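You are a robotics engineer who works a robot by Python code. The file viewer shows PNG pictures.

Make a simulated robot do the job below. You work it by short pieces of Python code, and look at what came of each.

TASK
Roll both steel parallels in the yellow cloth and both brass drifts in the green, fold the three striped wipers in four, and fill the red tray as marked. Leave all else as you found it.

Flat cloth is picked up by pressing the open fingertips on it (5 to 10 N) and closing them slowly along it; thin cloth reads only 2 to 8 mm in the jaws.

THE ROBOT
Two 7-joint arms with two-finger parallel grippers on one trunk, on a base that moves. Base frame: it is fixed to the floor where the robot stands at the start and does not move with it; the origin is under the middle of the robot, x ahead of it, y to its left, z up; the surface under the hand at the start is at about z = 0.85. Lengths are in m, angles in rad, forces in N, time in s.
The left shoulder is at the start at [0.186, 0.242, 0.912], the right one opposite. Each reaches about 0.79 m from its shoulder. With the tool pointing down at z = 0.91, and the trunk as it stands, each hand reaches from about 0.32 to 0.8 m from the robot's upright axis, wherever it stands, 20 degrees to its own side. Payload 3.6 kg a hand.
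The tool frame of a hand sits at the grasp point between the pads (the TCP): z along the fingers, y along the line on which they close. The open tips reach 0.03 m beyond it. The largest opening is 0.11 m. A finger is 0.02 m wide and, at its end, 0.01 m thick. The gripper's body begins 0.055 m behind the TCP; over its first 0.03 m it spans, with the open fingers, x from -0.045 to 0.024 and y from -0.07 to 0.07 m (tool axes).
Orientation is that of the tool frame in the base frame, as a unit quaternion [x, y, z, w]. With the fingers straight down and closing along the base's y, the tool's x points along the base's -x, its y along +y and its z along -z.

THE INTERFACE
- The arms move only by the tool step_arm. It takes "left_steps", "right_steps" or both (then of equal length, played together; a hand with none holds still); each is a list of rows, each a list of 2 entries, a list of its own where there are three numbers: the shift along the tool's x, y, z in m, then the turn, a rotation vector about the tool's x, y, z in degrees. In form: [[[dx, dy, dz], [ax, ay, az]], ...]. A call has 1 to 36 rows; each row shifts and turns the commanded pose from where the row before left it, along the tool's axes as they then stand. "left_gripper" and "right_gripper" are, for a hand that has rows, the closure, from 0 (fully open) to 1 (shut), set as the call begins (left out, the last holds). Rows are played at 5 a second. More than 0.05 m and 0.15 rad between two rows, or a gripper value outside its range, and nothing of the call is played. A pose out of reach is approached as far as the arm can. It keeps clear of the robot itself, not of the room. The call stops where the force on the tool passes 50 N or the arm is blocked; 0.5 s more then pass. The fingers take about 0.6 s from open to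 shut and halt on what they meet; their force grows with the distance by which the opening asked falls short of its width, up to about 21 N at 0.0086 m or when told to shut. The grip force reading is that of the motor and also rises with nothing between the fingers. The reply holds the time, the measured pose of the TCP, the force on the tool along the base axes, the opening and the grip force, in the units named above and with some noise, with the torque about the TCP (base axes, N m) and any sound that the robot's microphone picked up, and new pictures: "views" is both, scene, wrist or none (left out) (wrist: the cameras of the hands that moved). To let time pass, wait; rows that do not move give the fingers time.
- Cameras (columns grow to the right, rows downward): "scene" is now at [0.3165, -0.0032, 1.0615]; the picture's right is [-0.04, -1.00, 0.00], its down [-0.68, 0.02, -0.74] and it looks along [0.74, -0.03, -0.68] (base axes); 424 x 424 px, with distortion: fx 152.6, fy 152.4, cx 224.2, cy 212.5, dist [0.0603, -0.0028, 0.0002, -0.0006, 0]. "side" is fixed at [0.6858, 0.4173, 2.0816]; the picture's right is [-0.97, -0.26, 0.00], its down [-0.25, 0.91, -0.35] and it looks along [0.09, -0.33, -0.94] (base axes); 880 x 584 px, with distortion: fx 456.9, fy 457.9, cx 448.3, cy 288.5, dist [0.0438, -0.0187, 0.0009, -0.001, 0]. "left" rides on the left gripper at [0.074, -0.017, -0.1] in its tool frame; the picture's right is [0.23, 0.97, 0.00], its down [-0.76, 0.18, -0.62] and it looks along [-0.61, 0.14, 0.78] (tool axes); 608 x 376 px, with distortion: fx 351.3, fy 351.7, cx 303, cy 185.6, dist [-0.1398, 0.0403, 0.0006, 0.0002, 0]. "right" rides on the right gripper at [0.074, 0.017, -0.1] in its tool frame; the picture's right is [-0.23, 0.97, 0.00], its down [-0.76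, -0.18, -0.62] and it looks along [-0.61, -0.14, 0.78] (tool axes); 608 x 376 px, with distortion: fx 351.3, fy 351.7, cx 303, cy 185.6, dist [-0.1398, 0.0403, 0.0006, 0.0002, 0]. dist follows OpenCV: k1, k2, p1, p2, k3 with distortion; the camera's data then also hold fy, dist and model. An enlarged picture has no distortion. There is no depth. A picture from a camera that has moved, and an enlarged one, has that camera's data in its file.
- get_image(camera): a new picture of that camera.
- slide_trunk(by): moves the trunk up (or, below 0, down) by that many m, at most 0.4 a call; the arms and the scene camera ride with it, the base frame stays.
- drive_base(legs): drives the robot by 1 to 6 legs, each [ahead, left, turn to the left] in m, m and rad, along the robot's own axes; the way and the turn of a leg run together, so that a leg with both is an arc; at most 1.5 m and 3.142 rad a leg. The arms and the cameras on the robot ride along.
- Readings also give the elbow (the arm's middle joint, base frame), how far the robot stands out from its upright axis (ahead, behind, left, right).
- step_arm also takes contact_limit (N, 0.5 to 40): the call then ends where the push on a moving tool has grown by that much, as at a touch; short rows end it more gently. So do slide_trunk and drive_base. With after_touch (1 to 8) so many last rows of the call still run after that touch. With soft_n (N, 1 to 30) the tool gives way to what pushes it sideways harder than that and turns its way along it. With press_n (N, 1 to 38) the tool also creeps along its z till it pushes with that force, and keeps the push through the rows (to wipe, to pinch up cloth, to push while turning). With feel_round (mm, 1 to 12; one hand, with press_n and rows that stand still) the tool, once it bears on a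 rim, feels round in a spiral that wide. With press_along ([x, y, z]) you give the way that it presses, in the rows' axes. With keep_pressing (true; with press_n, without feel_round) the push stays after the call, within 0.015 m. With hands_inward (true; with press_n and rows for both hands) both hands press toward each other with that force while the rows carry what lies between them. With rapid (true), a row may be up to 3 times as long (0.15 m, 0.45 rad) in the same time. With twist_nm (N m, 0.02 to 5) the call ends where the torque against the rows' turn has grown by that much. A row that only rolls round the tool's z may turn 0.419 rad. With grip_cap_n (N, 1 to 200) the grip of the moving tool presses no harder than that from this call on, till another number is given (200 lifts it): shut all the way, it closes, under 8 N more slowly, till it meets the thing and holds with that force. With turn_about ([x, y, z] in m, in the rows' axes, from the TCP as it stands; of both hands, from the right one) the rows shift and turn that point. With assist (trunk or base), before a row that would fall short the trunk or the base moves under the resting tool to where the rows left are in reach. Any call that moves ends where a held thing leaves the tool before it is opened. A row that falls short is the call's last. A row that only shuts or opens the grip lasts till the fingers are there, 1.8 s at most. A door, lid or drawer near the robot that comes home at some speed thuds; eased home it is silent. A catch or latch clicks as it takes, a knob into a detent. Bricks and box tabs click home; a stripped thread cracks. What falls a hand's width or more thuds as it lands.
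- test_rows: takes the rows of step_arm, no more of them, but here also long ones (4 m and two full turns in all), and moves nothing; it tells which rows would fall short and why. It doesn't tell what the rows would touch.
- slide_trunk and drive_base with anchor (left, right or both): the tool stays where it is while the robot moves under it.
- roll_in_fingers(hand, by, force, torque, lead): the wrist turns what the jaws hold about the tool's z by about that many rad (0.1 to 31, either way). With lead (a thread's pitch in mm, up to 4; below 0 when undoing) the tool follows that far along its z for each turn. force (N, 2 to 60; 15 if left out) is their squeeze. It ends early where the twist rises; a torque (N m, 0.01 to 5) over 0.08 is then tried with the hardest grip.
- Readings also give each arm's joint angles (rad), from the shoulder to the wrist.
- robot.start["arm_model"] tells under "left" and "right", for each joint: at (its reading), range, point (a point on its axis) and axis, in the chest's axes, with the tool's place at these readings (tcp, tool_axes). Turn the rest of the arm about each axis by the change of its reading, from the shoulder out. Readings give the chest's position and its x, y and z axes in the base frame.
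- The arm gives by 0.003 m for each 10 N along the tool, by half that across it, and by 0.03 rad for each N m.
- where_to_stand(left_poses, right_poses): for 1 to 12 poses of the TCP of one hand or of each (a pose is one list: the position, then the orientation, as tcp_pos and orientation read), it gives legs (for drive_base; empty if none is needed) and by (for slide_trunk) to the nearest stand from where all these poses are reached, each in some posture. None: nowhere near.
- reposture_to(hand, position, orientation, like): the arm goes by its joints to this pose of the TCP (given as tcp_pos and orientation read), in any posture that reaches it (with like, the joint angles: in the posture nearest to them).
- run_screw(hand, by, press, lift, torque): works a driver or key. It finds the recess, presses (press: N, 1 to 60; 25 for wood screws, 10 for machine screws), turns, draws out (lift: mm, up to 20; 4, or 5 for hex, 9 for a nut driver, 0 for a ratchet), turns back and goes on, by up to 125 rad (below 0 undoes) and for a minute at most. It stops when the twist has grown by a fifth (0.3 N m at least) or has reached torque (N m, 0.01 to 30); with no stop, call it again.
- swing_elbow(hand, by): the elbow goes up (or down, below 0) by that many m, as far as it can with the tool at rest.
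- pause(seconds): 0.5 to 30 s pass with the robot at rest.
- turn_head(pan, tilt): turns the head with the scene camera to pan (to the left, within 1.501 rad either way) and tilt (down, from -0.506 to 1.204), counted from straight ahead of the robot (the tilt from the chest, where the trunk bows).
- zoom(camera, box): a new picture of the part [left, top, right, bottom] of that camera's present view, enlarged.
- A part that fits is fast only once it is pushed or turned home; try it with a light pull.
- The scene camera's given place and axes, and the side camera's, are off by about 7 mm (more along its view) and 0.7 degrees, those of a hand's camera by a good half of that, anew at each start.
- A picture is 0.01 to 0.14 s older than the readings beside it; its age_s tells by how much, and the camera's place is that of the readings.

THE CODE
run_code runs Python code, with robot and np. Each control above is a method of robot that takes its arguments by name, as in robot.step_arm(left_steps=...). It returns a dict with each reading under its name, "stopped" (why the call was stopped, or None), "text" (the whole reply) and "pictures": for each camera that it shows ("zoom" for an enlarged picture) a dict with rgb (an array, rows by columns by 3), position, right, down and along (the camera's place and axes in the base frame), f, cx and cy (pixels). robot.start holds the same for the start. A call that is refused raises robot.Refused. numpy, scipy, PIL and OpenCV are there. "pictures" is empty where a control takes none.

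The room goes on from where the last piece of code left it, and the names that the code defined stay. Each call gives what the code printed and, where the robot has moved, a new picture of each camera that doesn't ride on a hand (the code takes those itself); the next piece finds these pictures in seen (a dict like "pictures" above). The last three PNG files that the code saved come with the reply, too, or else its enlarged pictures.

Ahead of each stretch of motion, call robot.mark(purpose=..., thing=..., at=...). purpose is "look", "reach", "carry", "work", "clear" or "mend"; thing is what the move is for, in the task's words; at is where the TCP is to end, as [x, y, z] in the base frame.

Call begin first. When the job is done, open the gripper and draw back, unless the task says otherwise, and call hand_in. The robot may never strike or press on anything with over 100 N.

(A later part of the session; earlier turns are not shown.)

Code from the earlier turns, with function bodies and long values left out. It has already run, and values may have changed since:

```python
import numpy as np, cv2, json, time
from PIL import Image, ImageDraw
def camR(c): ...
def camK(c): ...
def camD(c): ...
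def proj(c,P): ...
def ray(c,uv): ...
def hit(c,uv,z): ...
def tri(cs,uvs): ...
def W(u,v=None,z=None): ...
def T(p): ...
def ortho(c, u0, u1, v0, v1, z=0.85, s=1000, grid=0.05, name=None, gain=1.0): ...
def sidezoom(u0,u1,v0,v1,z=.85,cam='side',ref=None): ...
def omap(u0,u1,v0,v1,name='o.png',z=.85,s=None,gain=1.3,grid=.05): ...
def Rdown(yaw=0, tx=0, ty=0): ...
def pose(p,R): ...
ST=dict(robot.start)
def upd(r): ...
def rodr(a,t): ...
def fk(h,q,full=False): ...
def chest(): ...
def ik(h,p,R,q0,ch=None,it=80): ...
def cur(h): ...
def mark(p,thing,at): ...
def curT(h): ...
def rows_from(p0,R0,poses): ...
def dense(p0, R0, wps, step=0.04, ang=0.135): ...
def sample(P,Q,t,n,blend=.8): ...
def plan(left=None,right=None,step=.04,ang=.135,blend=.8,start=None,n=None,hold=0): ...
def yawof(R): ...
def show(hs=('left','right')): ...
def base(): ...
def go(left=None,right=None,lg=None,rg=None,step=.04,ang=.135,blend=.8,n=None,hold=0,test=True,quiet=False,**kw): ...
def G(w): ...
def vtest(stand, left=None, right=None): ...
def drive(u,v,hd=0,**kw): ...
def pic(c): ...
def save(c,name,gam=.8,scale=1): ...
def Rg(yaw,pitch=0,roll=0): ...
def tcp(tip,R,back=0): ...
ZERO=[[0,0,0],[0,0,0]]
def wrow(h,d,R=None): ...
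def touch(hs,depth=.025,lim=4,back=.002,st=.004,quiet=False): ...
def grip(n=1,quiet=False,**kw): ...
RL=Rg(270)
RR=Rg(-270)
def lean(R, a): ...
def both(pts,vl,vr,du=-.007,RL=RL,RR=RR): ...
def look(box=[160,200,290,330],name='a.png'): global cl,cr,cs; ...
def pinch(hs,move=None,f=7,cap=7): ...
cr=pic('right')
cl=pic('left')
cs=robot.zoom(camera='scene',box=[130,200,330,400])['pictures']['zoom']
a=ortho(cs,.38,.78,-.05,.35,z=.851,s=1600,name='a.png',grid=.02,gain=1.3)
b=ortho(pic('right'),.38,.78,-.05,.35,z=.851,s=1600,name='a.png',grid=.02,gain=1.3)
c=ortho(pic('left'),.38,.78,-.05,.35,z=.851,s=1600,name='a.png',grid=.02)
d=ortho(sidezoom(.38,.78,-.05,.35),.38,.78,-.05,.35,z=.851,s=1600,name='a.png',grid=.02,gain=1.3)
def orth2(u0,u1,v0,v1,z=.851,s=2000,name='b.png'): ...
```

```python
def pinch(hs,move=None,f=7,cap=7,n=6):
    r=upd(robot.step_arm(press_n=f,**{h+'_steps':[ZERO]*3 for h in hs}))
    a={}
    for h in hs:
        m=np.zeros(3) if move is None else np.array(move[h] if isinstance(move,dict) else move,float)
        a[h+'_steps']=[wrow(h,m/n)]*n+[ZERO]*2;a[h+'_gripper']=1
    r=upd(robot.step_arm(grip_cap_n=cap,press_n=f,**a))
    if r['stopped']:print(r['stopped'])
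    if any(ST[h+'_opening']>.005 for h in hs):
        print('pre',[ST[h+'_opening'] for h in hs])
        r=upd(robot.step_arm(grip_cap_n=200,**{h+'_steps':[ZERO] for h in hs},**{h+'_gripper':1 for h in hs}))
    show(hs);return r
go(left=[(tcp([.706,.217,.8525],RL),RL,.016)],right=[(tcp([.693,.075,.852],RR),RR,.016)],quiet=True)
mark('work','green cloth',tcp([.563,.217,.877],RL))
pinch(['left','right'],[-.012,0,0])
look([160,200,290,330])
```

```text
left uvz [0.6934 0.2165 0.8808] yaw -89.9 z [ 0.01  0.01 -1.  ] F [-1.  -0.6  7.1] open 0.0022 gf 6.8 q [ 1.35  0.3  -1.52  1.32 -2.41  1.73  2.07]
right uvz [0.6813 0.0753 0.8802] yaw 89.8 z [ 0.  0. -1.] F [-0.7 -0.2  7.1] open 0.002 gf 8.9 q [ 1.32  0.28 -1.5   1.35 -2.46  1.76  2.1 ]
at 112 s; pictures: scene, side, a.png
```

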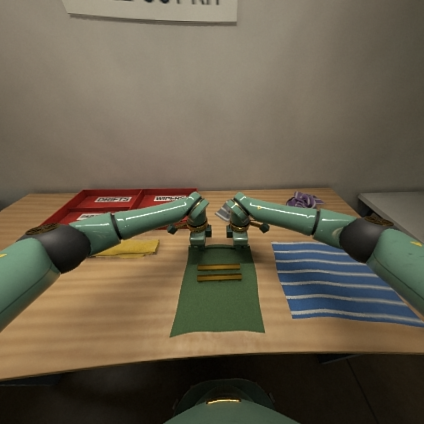

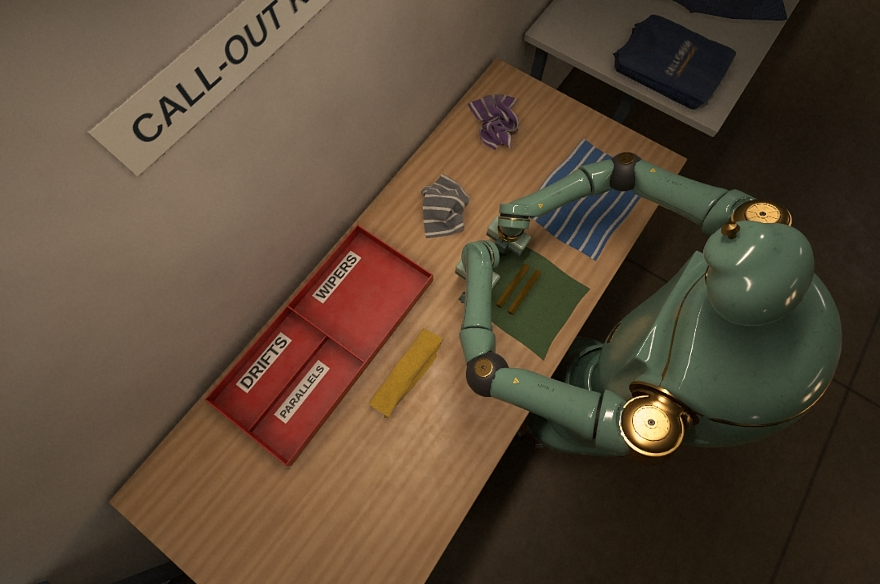

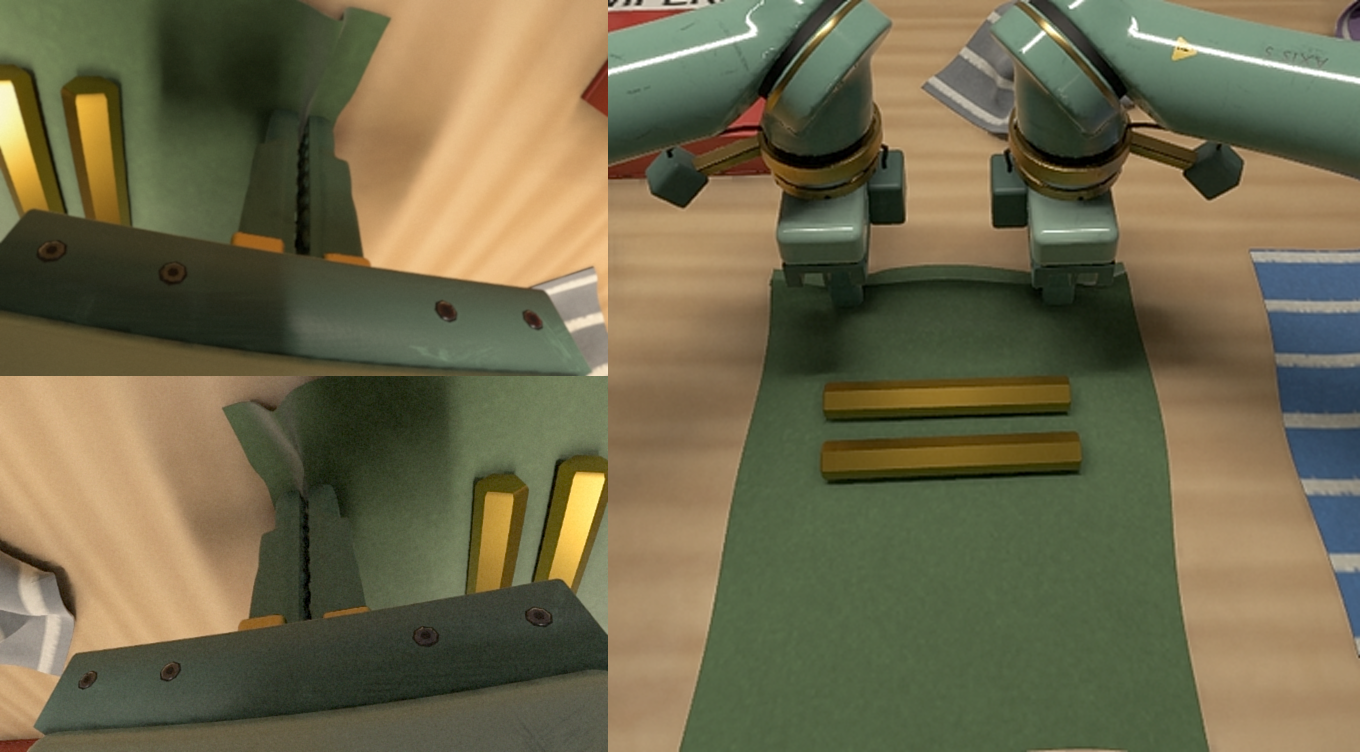

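```python
go(**both([(.689,.872,0),(.672,.902,2),(.64,.922,5),(.605,.922,8),(.575,.904,11),(.561,.878,13)],.217,.075,-.011),step=.017,grip_cap_n=200,lg=1,rg=1)
look([160,200,290,330],'c.png')
mark('reach','green cloth',tcp([.456,.22,.852],RL))
go(**both([(.545,.875,9,.008),(.52,.876,4,.012),(.49,.882,0,.02),(.456,.885,0,.025)],.22,.078,-.011),lg=G(.031),rg=G(.031))
look([160,230,290,360]);orth2(.38,.68,.0,.3,s=2200)
```

```text
t 114.5 rows 12 {"left joints allow a turn about the tool's z of": [6.283, -0.349], "right joints allow a turn about the tool's z of": [0.349, -6.283]}
left uvz [0.5551 0.2182 0.9045] yaw -89.7 z [ 0.21 -0.   -0.98] F [ 0.5 -1.5 -0.4] open 0.0018 gf 21.5 q [ 1.32  0.51 -1.63  2.1  -2.78  1.86  2.6 ]
right uvz [0.5429 0.0746 0.9044] yaw 90.1 z [ 0.22  0.   -0.98] F [-0.2  1.2 -0.3] open 0.0019 gf 8.7 q [ 1.3   0.46 -1.64  2.12 -2.83  1.92  2.63]
t 116.6 rows 7 {"left joints allow a turn about the tool's z of": [6.283, -0.349], "right joints allow a turn about the tool's z of": [0.349, -6.283]}
left uvz [0.4554 0.22   0.9147] yaw -90.2 z [ 0.01  0.   -1.  ] F [-0.1 -0.1  0. ] open 0.0308 gf 0.1 q [ 1.26  0.51 -1.62  2.31 -2.69  2.    2.7 ]
right uvz [0.4453 0.0778 0.9141] yaw 90.1 z [ 0. -0. -1.] F [ 0.   0.  -0.1] open 0.031 gf 0.0 q [ 1.24  0.43 -1.61  2.3  -2.73  2.05  2.73]
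at 117 s; pictures: scene, side, c.png, a.png, b.png
```

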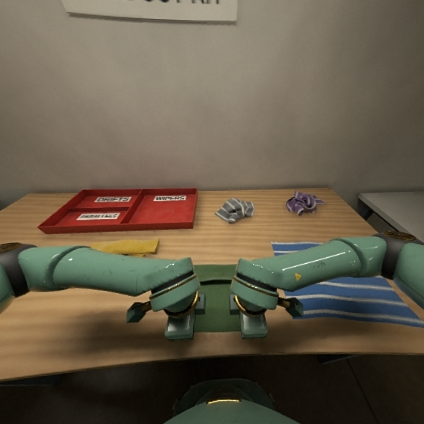

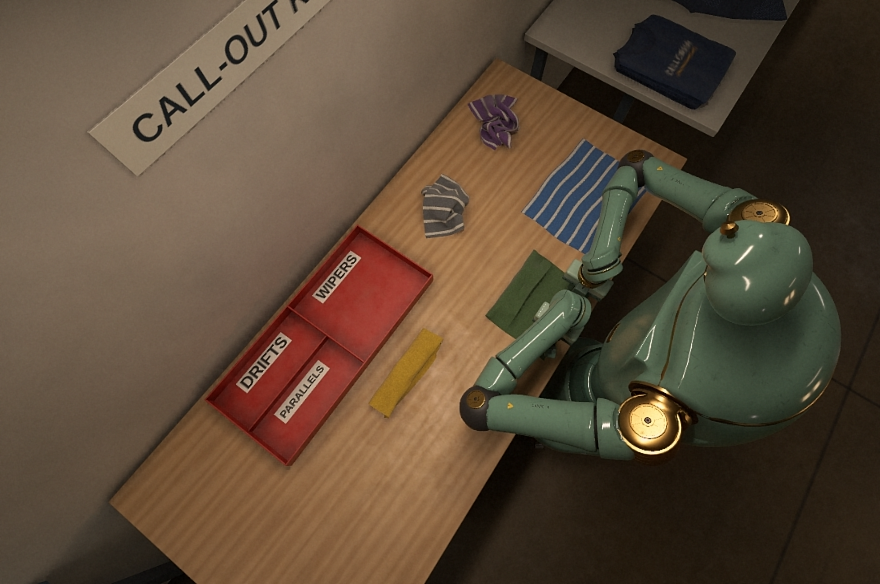

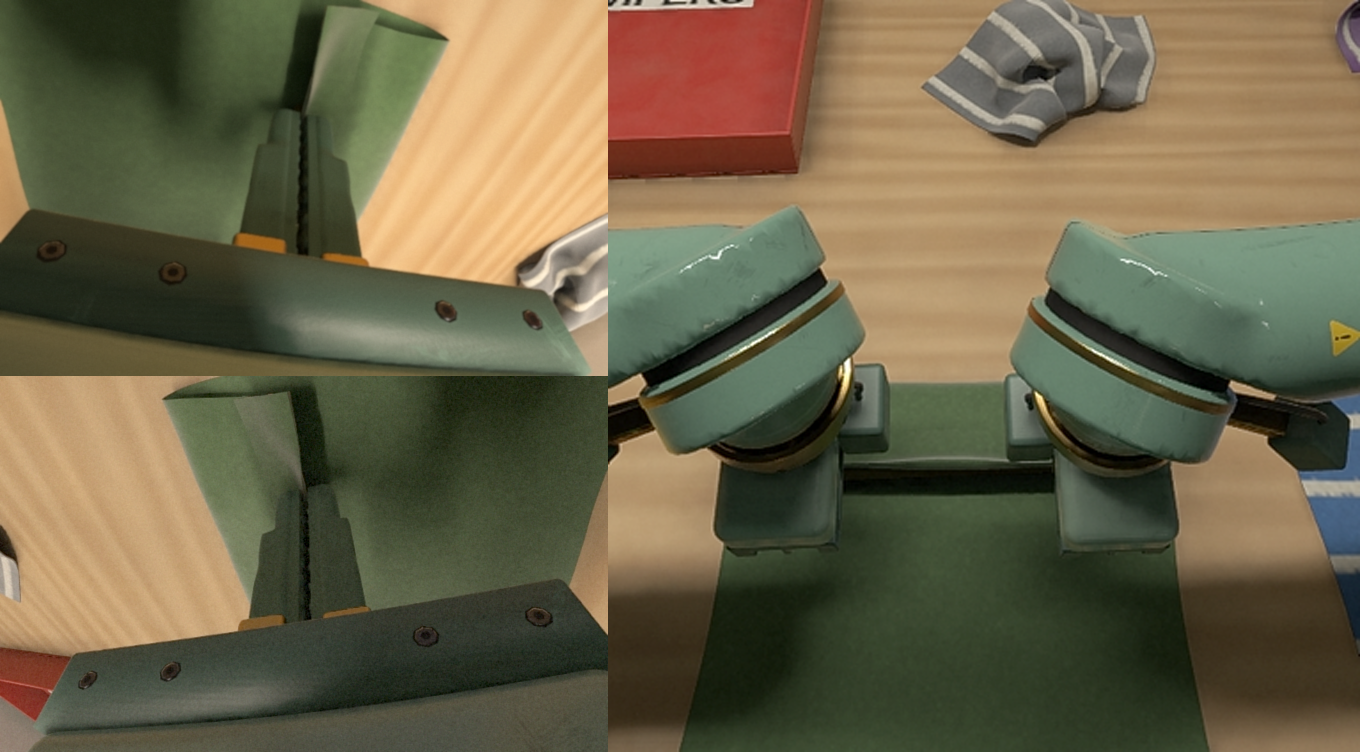

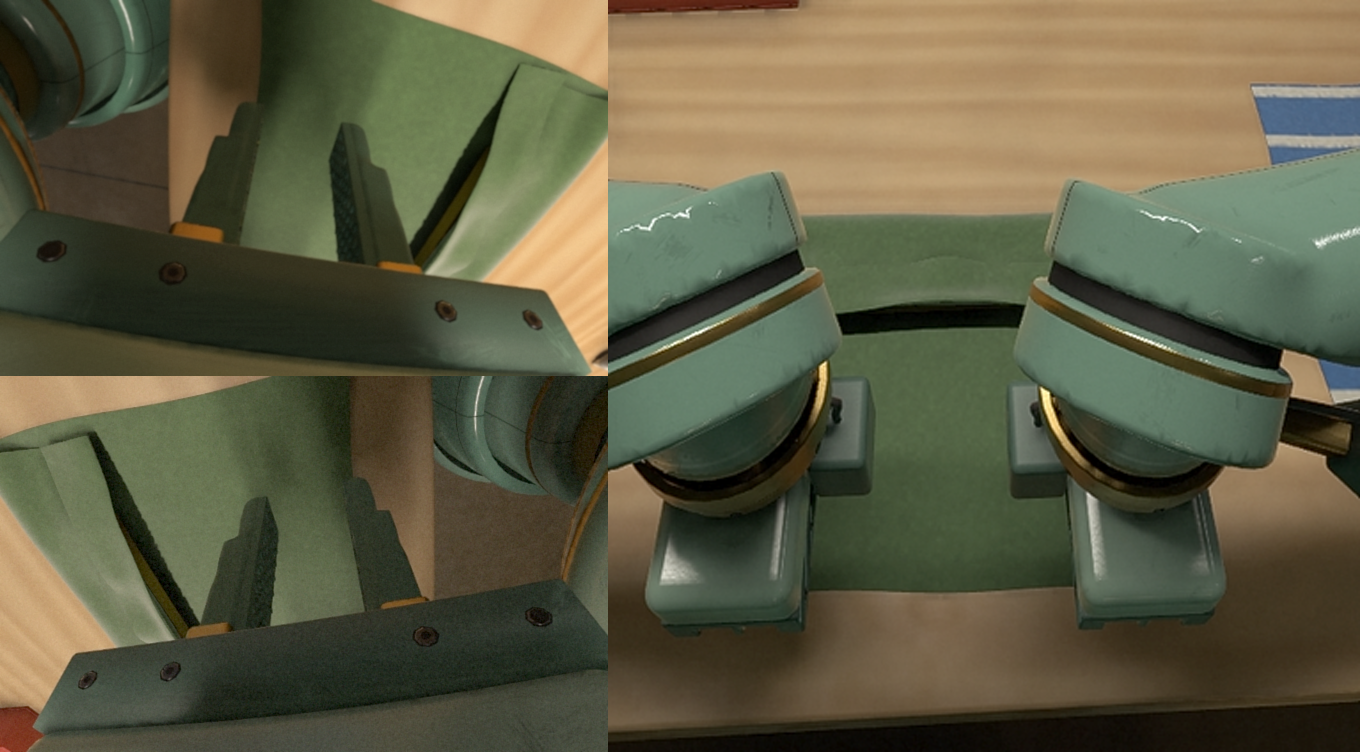

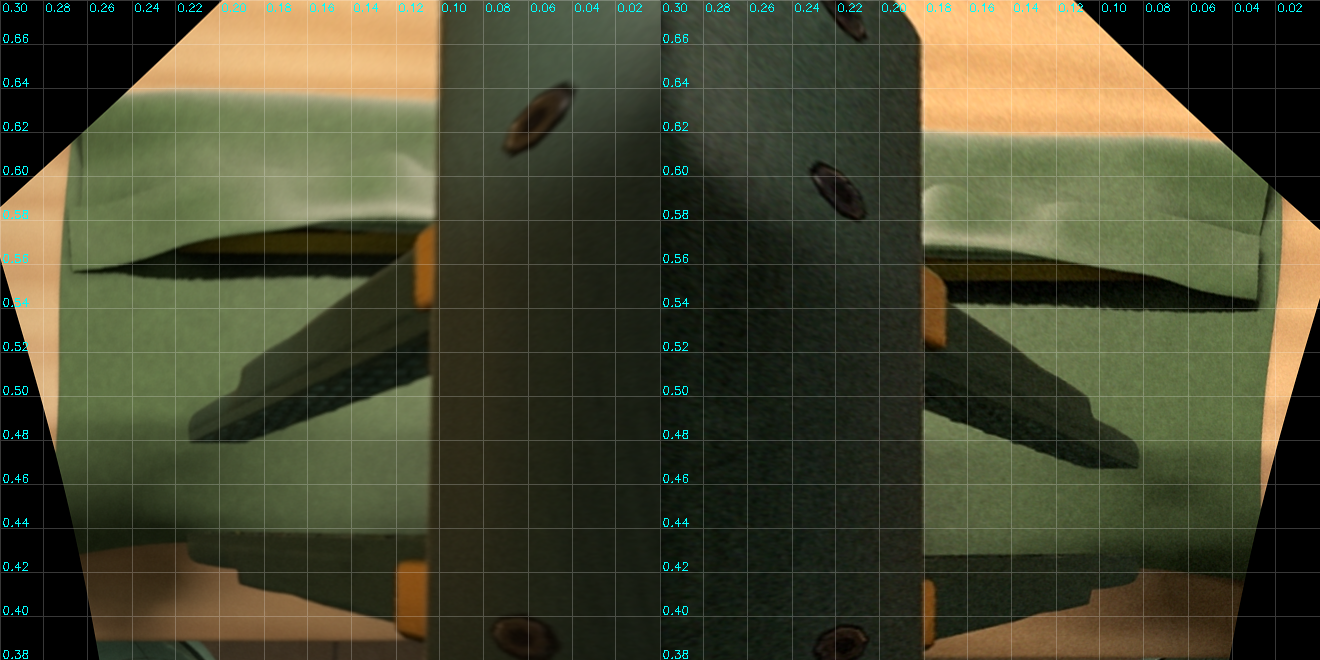

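```python
go(left=[(tcp([.4555,.22,.8525],RL),RL,.016)],right=[(tcp([.4445,.078,.852],RR),RR,.016)],quiet=True)
mark('work','green cloth',tcp([.655,.22,.858],RL))
pinch(['left','right'],[.012,0,0])
assert min(ST['left_opening'],ST['right_opening'])>.001
go(**both([(.473,.878,0),(.495,.915,-3),(.53,.94,-7),(.575,.947,-11),(.62,.935,-15),(.648,.905,-18),(.659,.878,-20),(.658,.859,-20)],.22,.078,-.011),step=.02,grip_cap_n=200,lg=1,rg=1)
look([160,200,290,330])
```

```text
left uvz [0.4665 0.2197 0.8804] yaw -90.1 z [-0.  0. -1.] F [-1.4  0.   7. ] open 0.002 gf 16.2 q [ 1.2   0.51 -1.65  2.22 -2.72  1.92  2.66]
right uvz [0.4556 0.0786 0.8824] yaw 89.9 z [-0.  0. -1.] F [-0.6  0.7  6.1] open 0.0019 gf 20.7 q [ 1.18  0.44 -1.64  2.21 -2.76  1.98  2.7 ]
t 124.1 rows 16 {"left joints allow a turn about the tool's z of": [4.712, -1.396], "right joints allow a turn about the tool's z of": [1.396, -4.887]}
left uvz [0.6694 0.2202 0.8848] yaw -90.1 z [-0.34 -0.   -0.94] F [ 0.3 -0.9  0.6] open 0.0019 gf 16.1 q [ 1.38  0.21 -1.56  1.06 -2.18  1.96  1.78]
right uvz [0.6584 0.0775 0.8839] yaw 90.1 z [-0.34 -0.   -0.94] F [-0.1  0.8  0.2] open 0.0018 gf 21.2 q [ 1.36  0.18 -1.53  1.08 -2.22  1.98  1.83]
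at 124 s; pictures: scene, side, a.png
```

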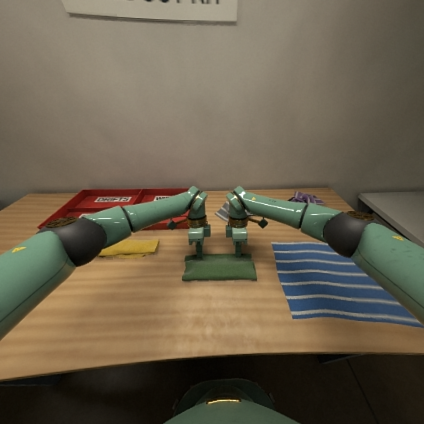

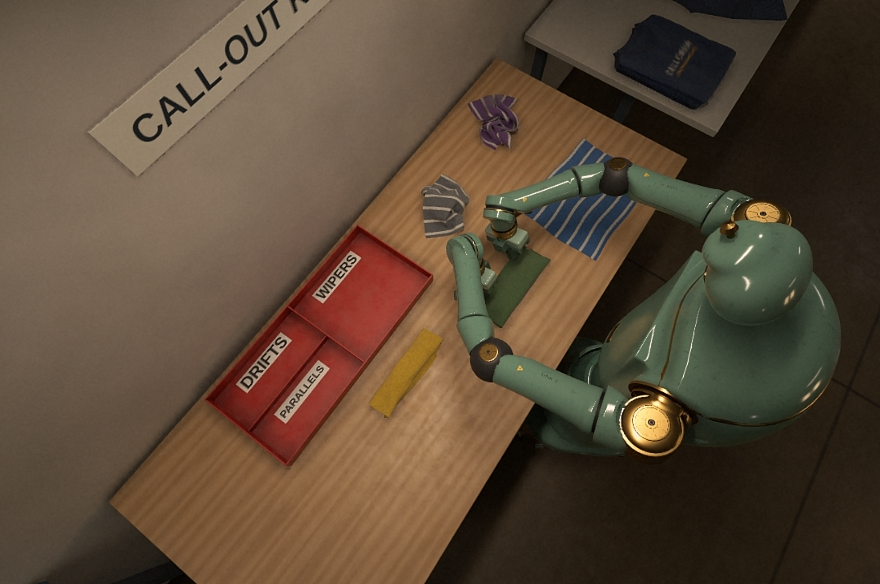

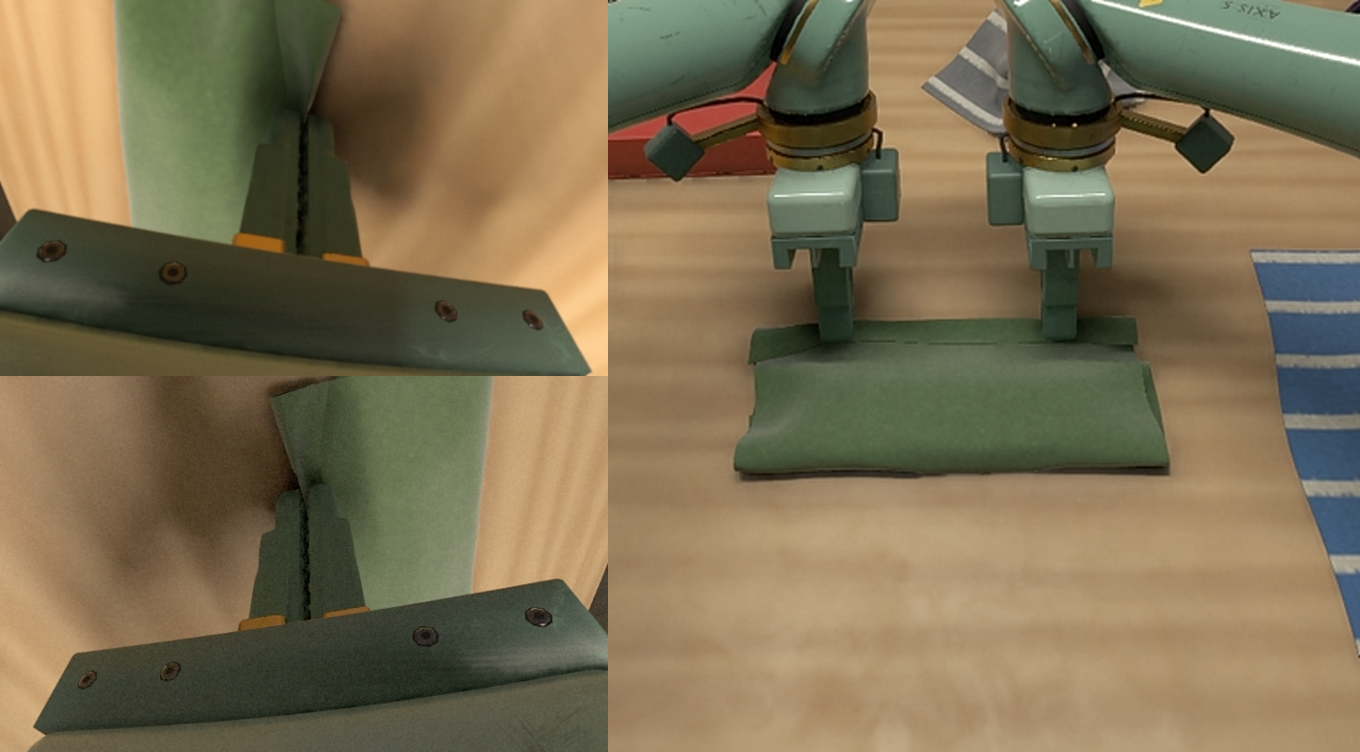

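```python
go(**both([(.679,.858,-17)],.22,.078,-.011),step=.007,hold=2)
look([160,200,290,330],'c.png')
mark('reach','green cloth roll',tcp([.607,.149,.853],RL))
go(**both([(.692,.860,-12,.006),(.70,.885,-5,.015)],.22,.078,-.011),lg=G(.02),rg=G(.02),quiet=True)
go(left=[(tcp([.69,.21,.905],RL),RL,.01),(tcp([.607,.149,.905],RL),RL,.015)],right=[(tcp([.67,.0,.92],RR),RR,.03),(tcp([.60,-.12,.95],RR),RR)],lg=G(.08))
look([160,200,290,330])
ortho(cl,.52,.76,.0,.3,z=.868,s=2600,name='b.png',grid=.02)
```

```text
t 125.3 rows 5 {'left_mean force': [-0.36, -0.96, 0.17], 'right_mean force': [0.13, 0.7, 0.13], "left joints allow a turn about the tool's z of": [4.712, -1.396], "right joints allow a turn about the tool's z of": [1.396, -4.887]}
left uvz [0.688  0.22   0.8864] yaw -90.2 z [-0.3   0.   -0.95] F [-0.2 -0.7  0.4] open 0.0019 gf 16.3 q [ 1.4   0.18 -1.56  0.98 -2.2   1.93  1.75]
right uvz [0.6758 0.0778 0.8877] yaw 89.9 z [-0.29  0.   -0.96] F [-0.2  0.7  0.1] open 0.0018 gf 21.5 q [ 1.38  0.16 -1.53  1.03 -2.24  1.95  1.81]
t 129.0 rows 10 {"left joints allow a turn about the tool's z of": [5.585, -0.873], "right joints allow a turn about the tool's z of": [1.396, -5.236]}
left uvz [0.6068 0.1489 0.935 ] yaw -90.1 z [ 0.  0. -1.] F [ 0.4 -0.1 -0.2] open 0.0798 gf 0.1 q [ 1.41  0.25 -1.54  1.66 -2.45  1.9   2.37]
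right uvz [ 0.6001 -0.1211  0.9794] yaw 90.4 z [-0.  0. -1.] F [-0.3  0.2 -0.2] open 0.0198 gf 0.1 q [ 1.46  1.   -1.45  2.01 -2.32  1.89  1.97]
at 129 s; pictures: scene, side, c.png, a.png, b.png
```

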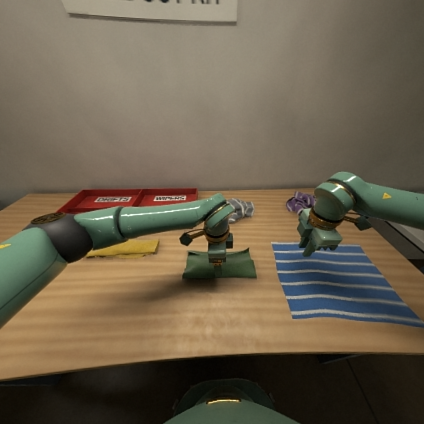

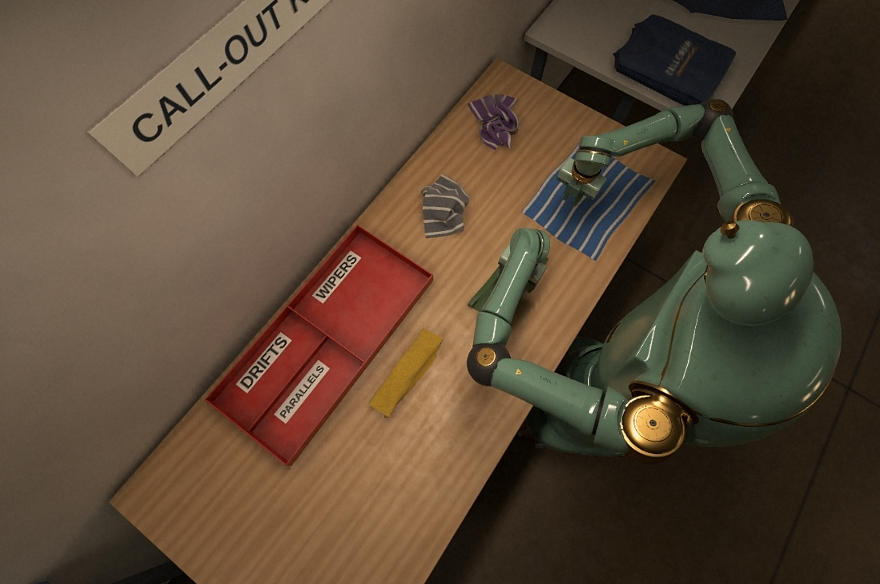

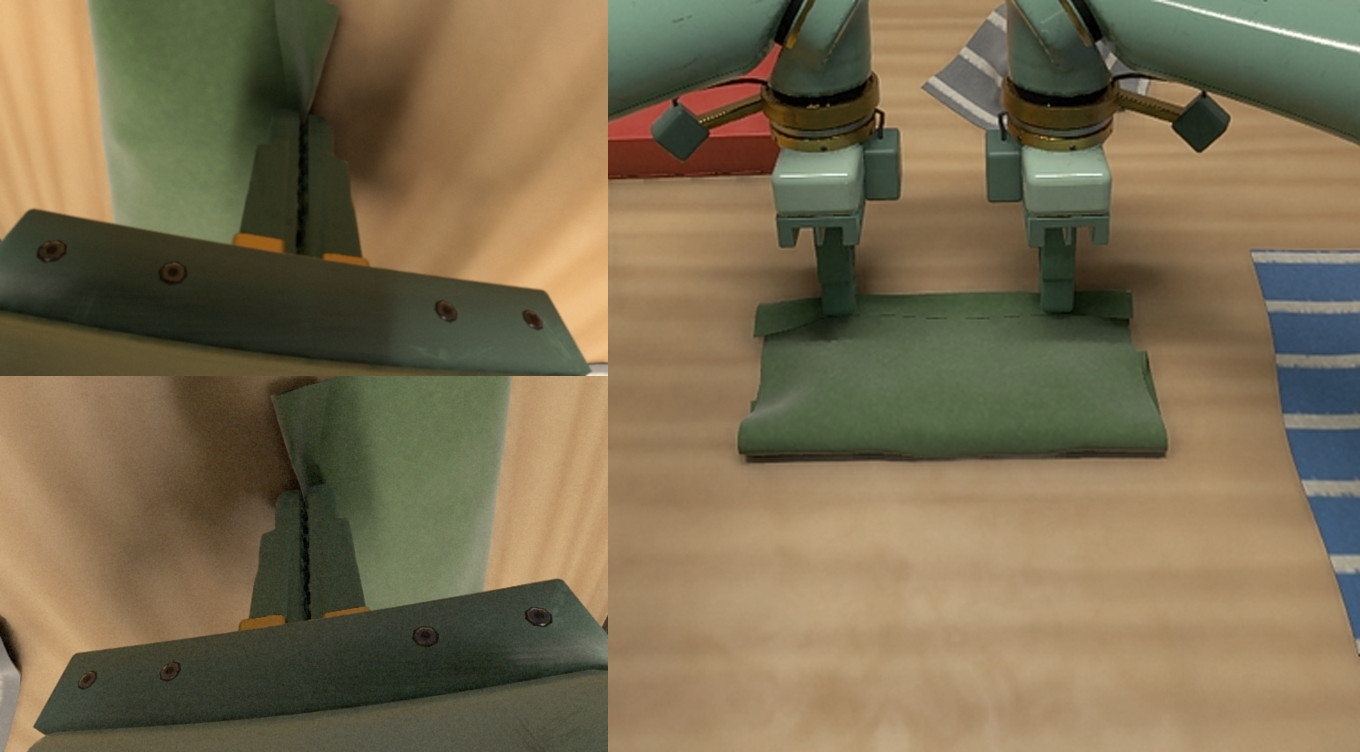

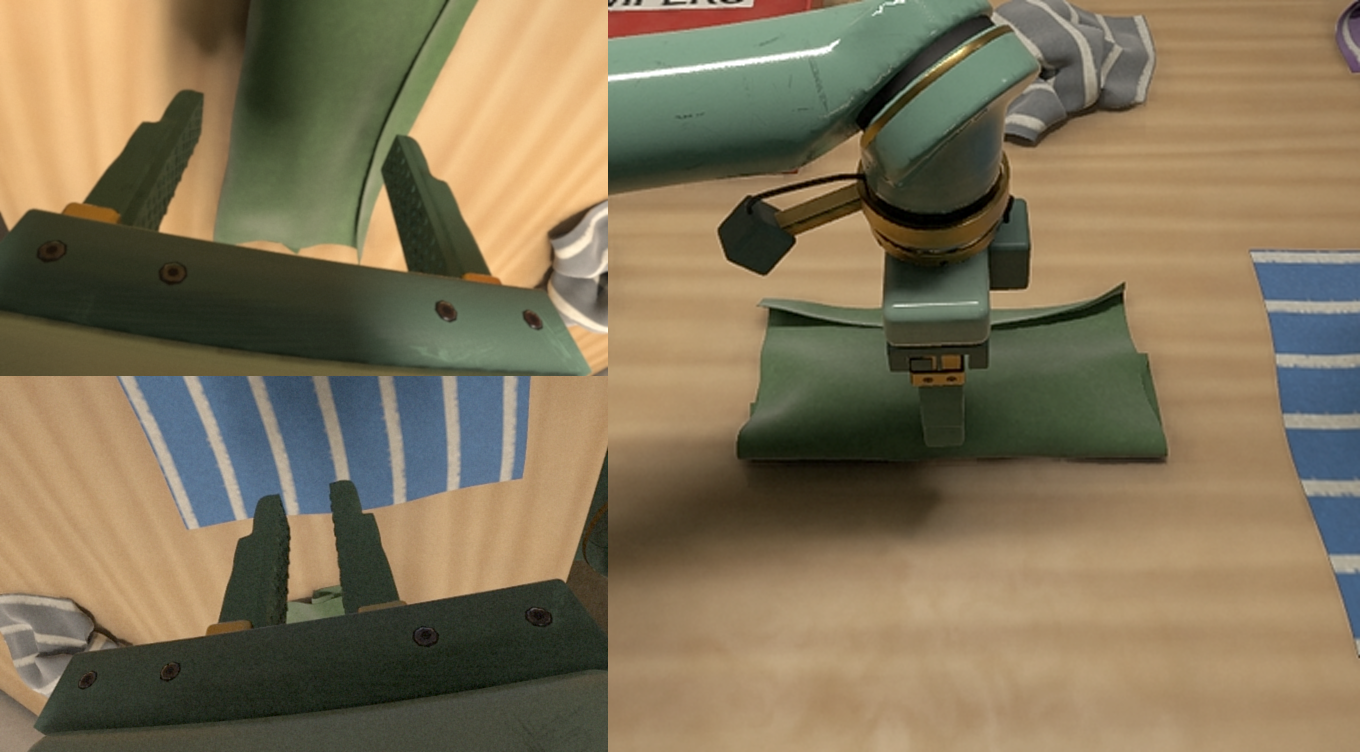

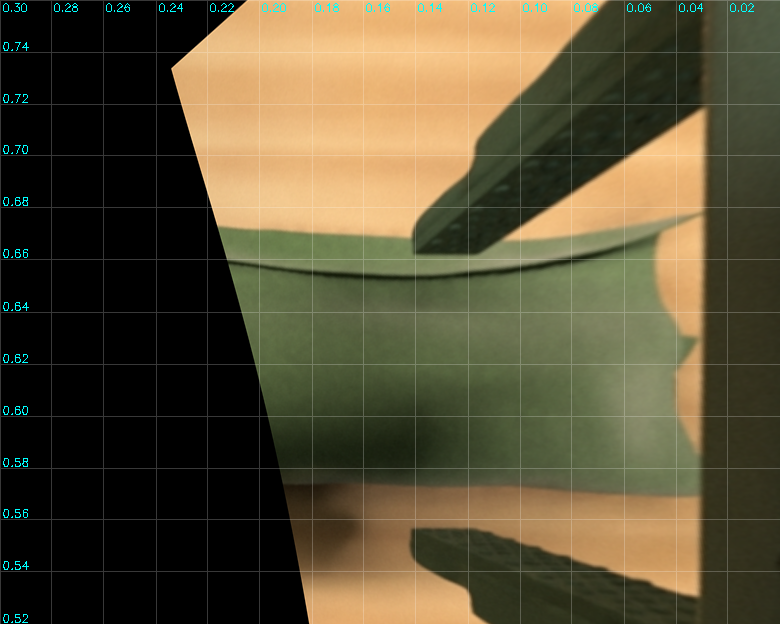

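```python
go(left=[(tcp([.602,.149,.885],RL),RL,.014),(tcp([.602,.149,.8535],RL),RL,.014)],lg=G(.073))
grip(left=1)
print('torque',T(ST['left_torque']))
mark('work','green cloth roll',tcp([.585,.52,.856],RL))
go(left=[(tcp([.602,.149,.875],RL),RL,.01)],hold=2);print('torque',T(ST['left_torque']))
look([160,200,290,330])
```

```text
t 130.2 rows 4 {"left joints allow a turn about the tool's z of": [5.585, -0.873]}
left uvz [0.602  0.1486 0.8826] yaw -90.1 z [ 0.  0. -1.] F [ 0.4 -0.2  0. ] open 0.0728 gf 0.2 q [ 1.31  0.24 -1.57  1.61 -2.51  1.81  2.39]
left uvz [0.6015 0.1489 0.8827] yaw -90.2 z [-0.01  0.   -1.  ] F [-0.2 -0.2 -0.2] open 0.0406 gf 20.3 q [ 1.31  0.24 -1.57  1.6  -2.5   1.81  2.38]
torque [ 0.0394  0.0674 -0.01  ]
t 132.7 rows 5 {'left_mean force': [0.2, -0.19, -6.76], 'right_mean force': [-0.27, 0.06, -0.21], "left joints allow a turn about the tool's z of": [5.585, -0.873]}
left uvz [0.6024 0.1489 0.9055] yaw -89.7 z [ 0.01  0.   -1.  ] F [ 0.5 -0.1 -7.3] open 0.0382 gf 21.3 q [ 1.36  0.24 -1.56  1.65 -2.49  1.85  2.4 ]
torque [ 0.0394  0.0674 -0.01  ]
at 133 s; pictures: scene, side, a.png
```

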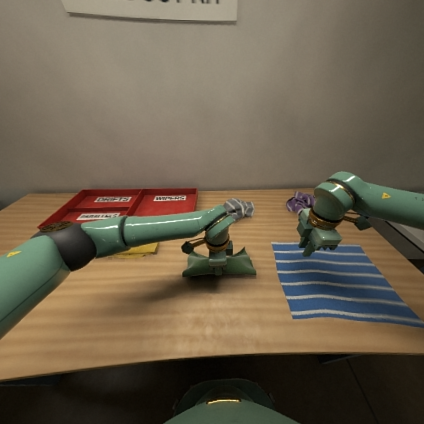

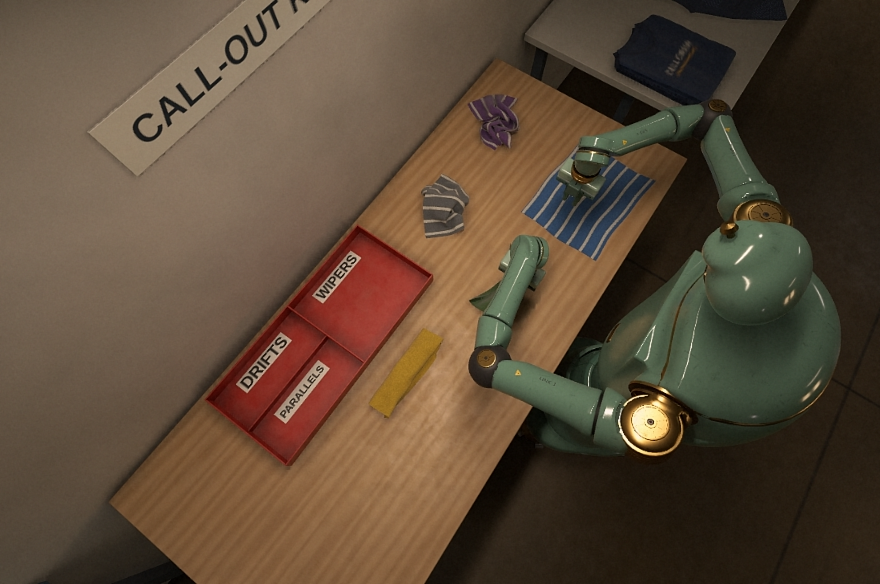

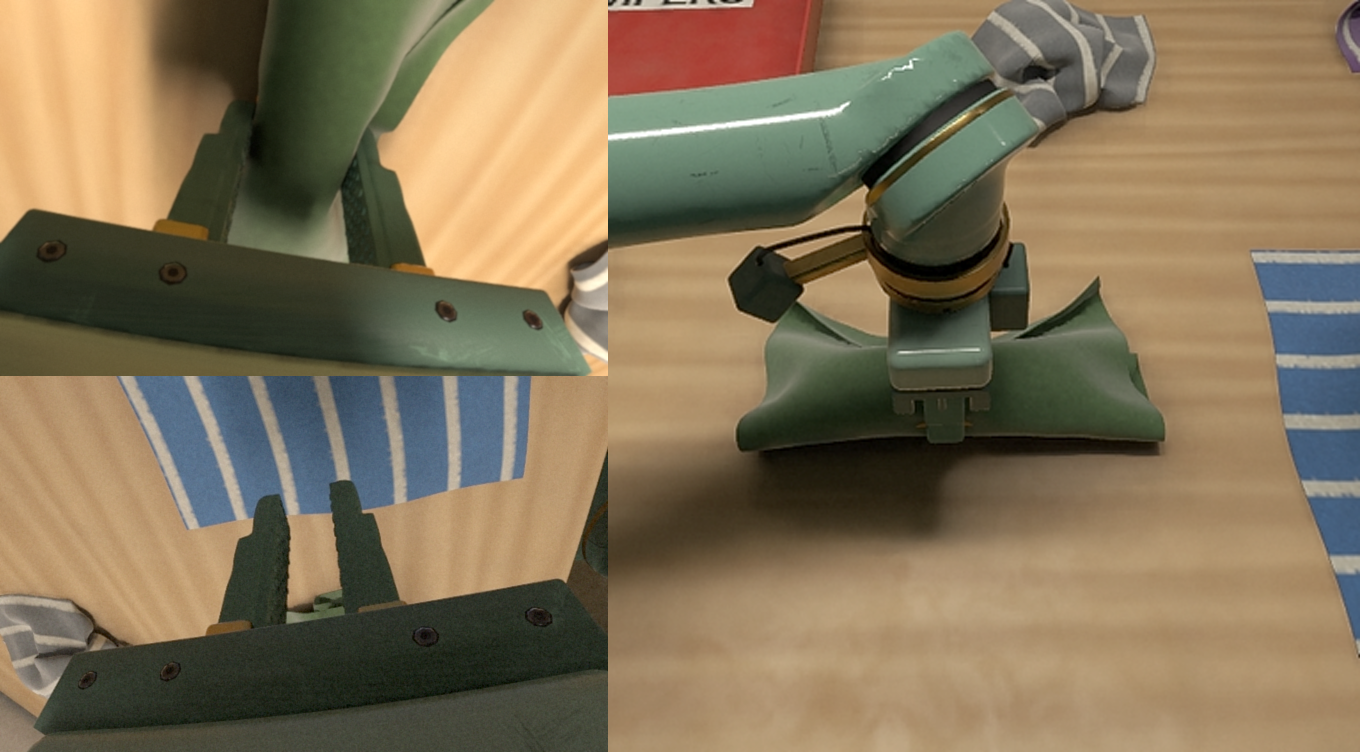

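```python
go(left=[(tcp([.595,.16,.925],RL),RL,.02),(tcp([.50,.50,.928],RL),RL,.03),(tcp([.505,.52,.918],RL),RL,.015)],blend=1.2)
look([40,200,220,380])
```

```text
STOPPED stopped in row 3 (left hand): the held thing left the tool; the commanded pose is now the measured one
t 133.6 rows 16 {"left joints allow a turn about the tool's z of": [5.585, -0.873], 'stopped in row 3 (left hand)': 'the held thing left the tool; the commanded pose is now the measured one'}
left uvz [0.5936 0.1686 0.9465] yaw -90.1 z [ 0.   -0.01 -1.  ] F [ 0.  -0.1  0. ] open 0.0 gf 15.4 q [ 1.42  0.32 -1.52  1.77 -2.44  1.92  2.4 ]
at 134 s; pictures: scene, side, a.png
```

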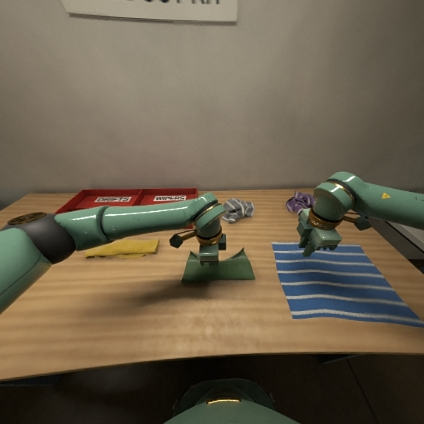

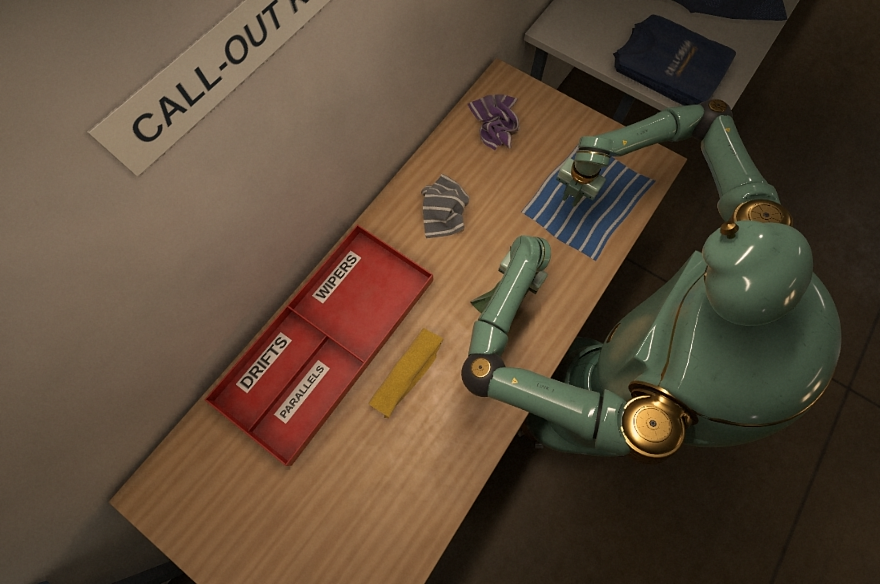

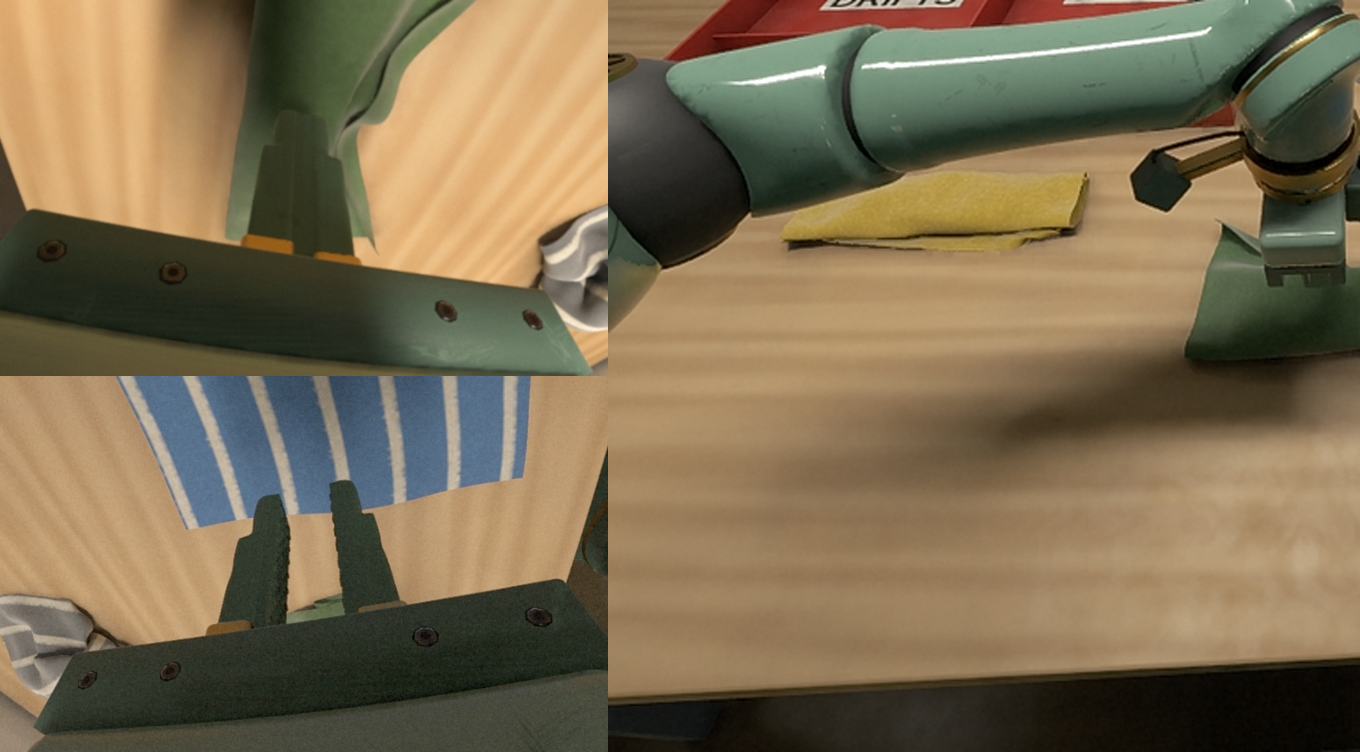

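```python
mark('mend','green cloth roll',tcp([.605,.252,.852],RL))
go(left=[(tcp([.60,.252,.91],RL),RL,.02)],right=[(tcp([.595,.046,.91],RR),RR,.03)],lg=G(.095),rg=G(.095))
look([160,200,290,330]);orth2(.52,.76,-.02,.32,z=.858,s=2000)
```

```text
t 135.3 rows 6 {"left joints allow a turn about the tool's z of": [5.585, -1.047], "right joints allow a turn about the tool's z of": [0.873, -5.585]}
left uvz [0.6003 0.2518 0.94  ] yaw -90.1 z [ 0. -0. -1.] F [ 0.2 -0.2 -0.1] open 0.0947 gf 0.0 q [ 1.41  0.57 -1.52  1.89 -2.42  1.87  2.3 ]
right uvz [0.595 0.046 0.94 ] yaw 90.1 z [-0. -0. -1.] F [-0.2 -0.1 -0.2] open 0.0948 gf 0.1 q [ 1.38  0.51 -1.49  1.88 -2.48  1.93  2.3 ]
at 135 s; pictures: scene, side, a.png, b.png
```

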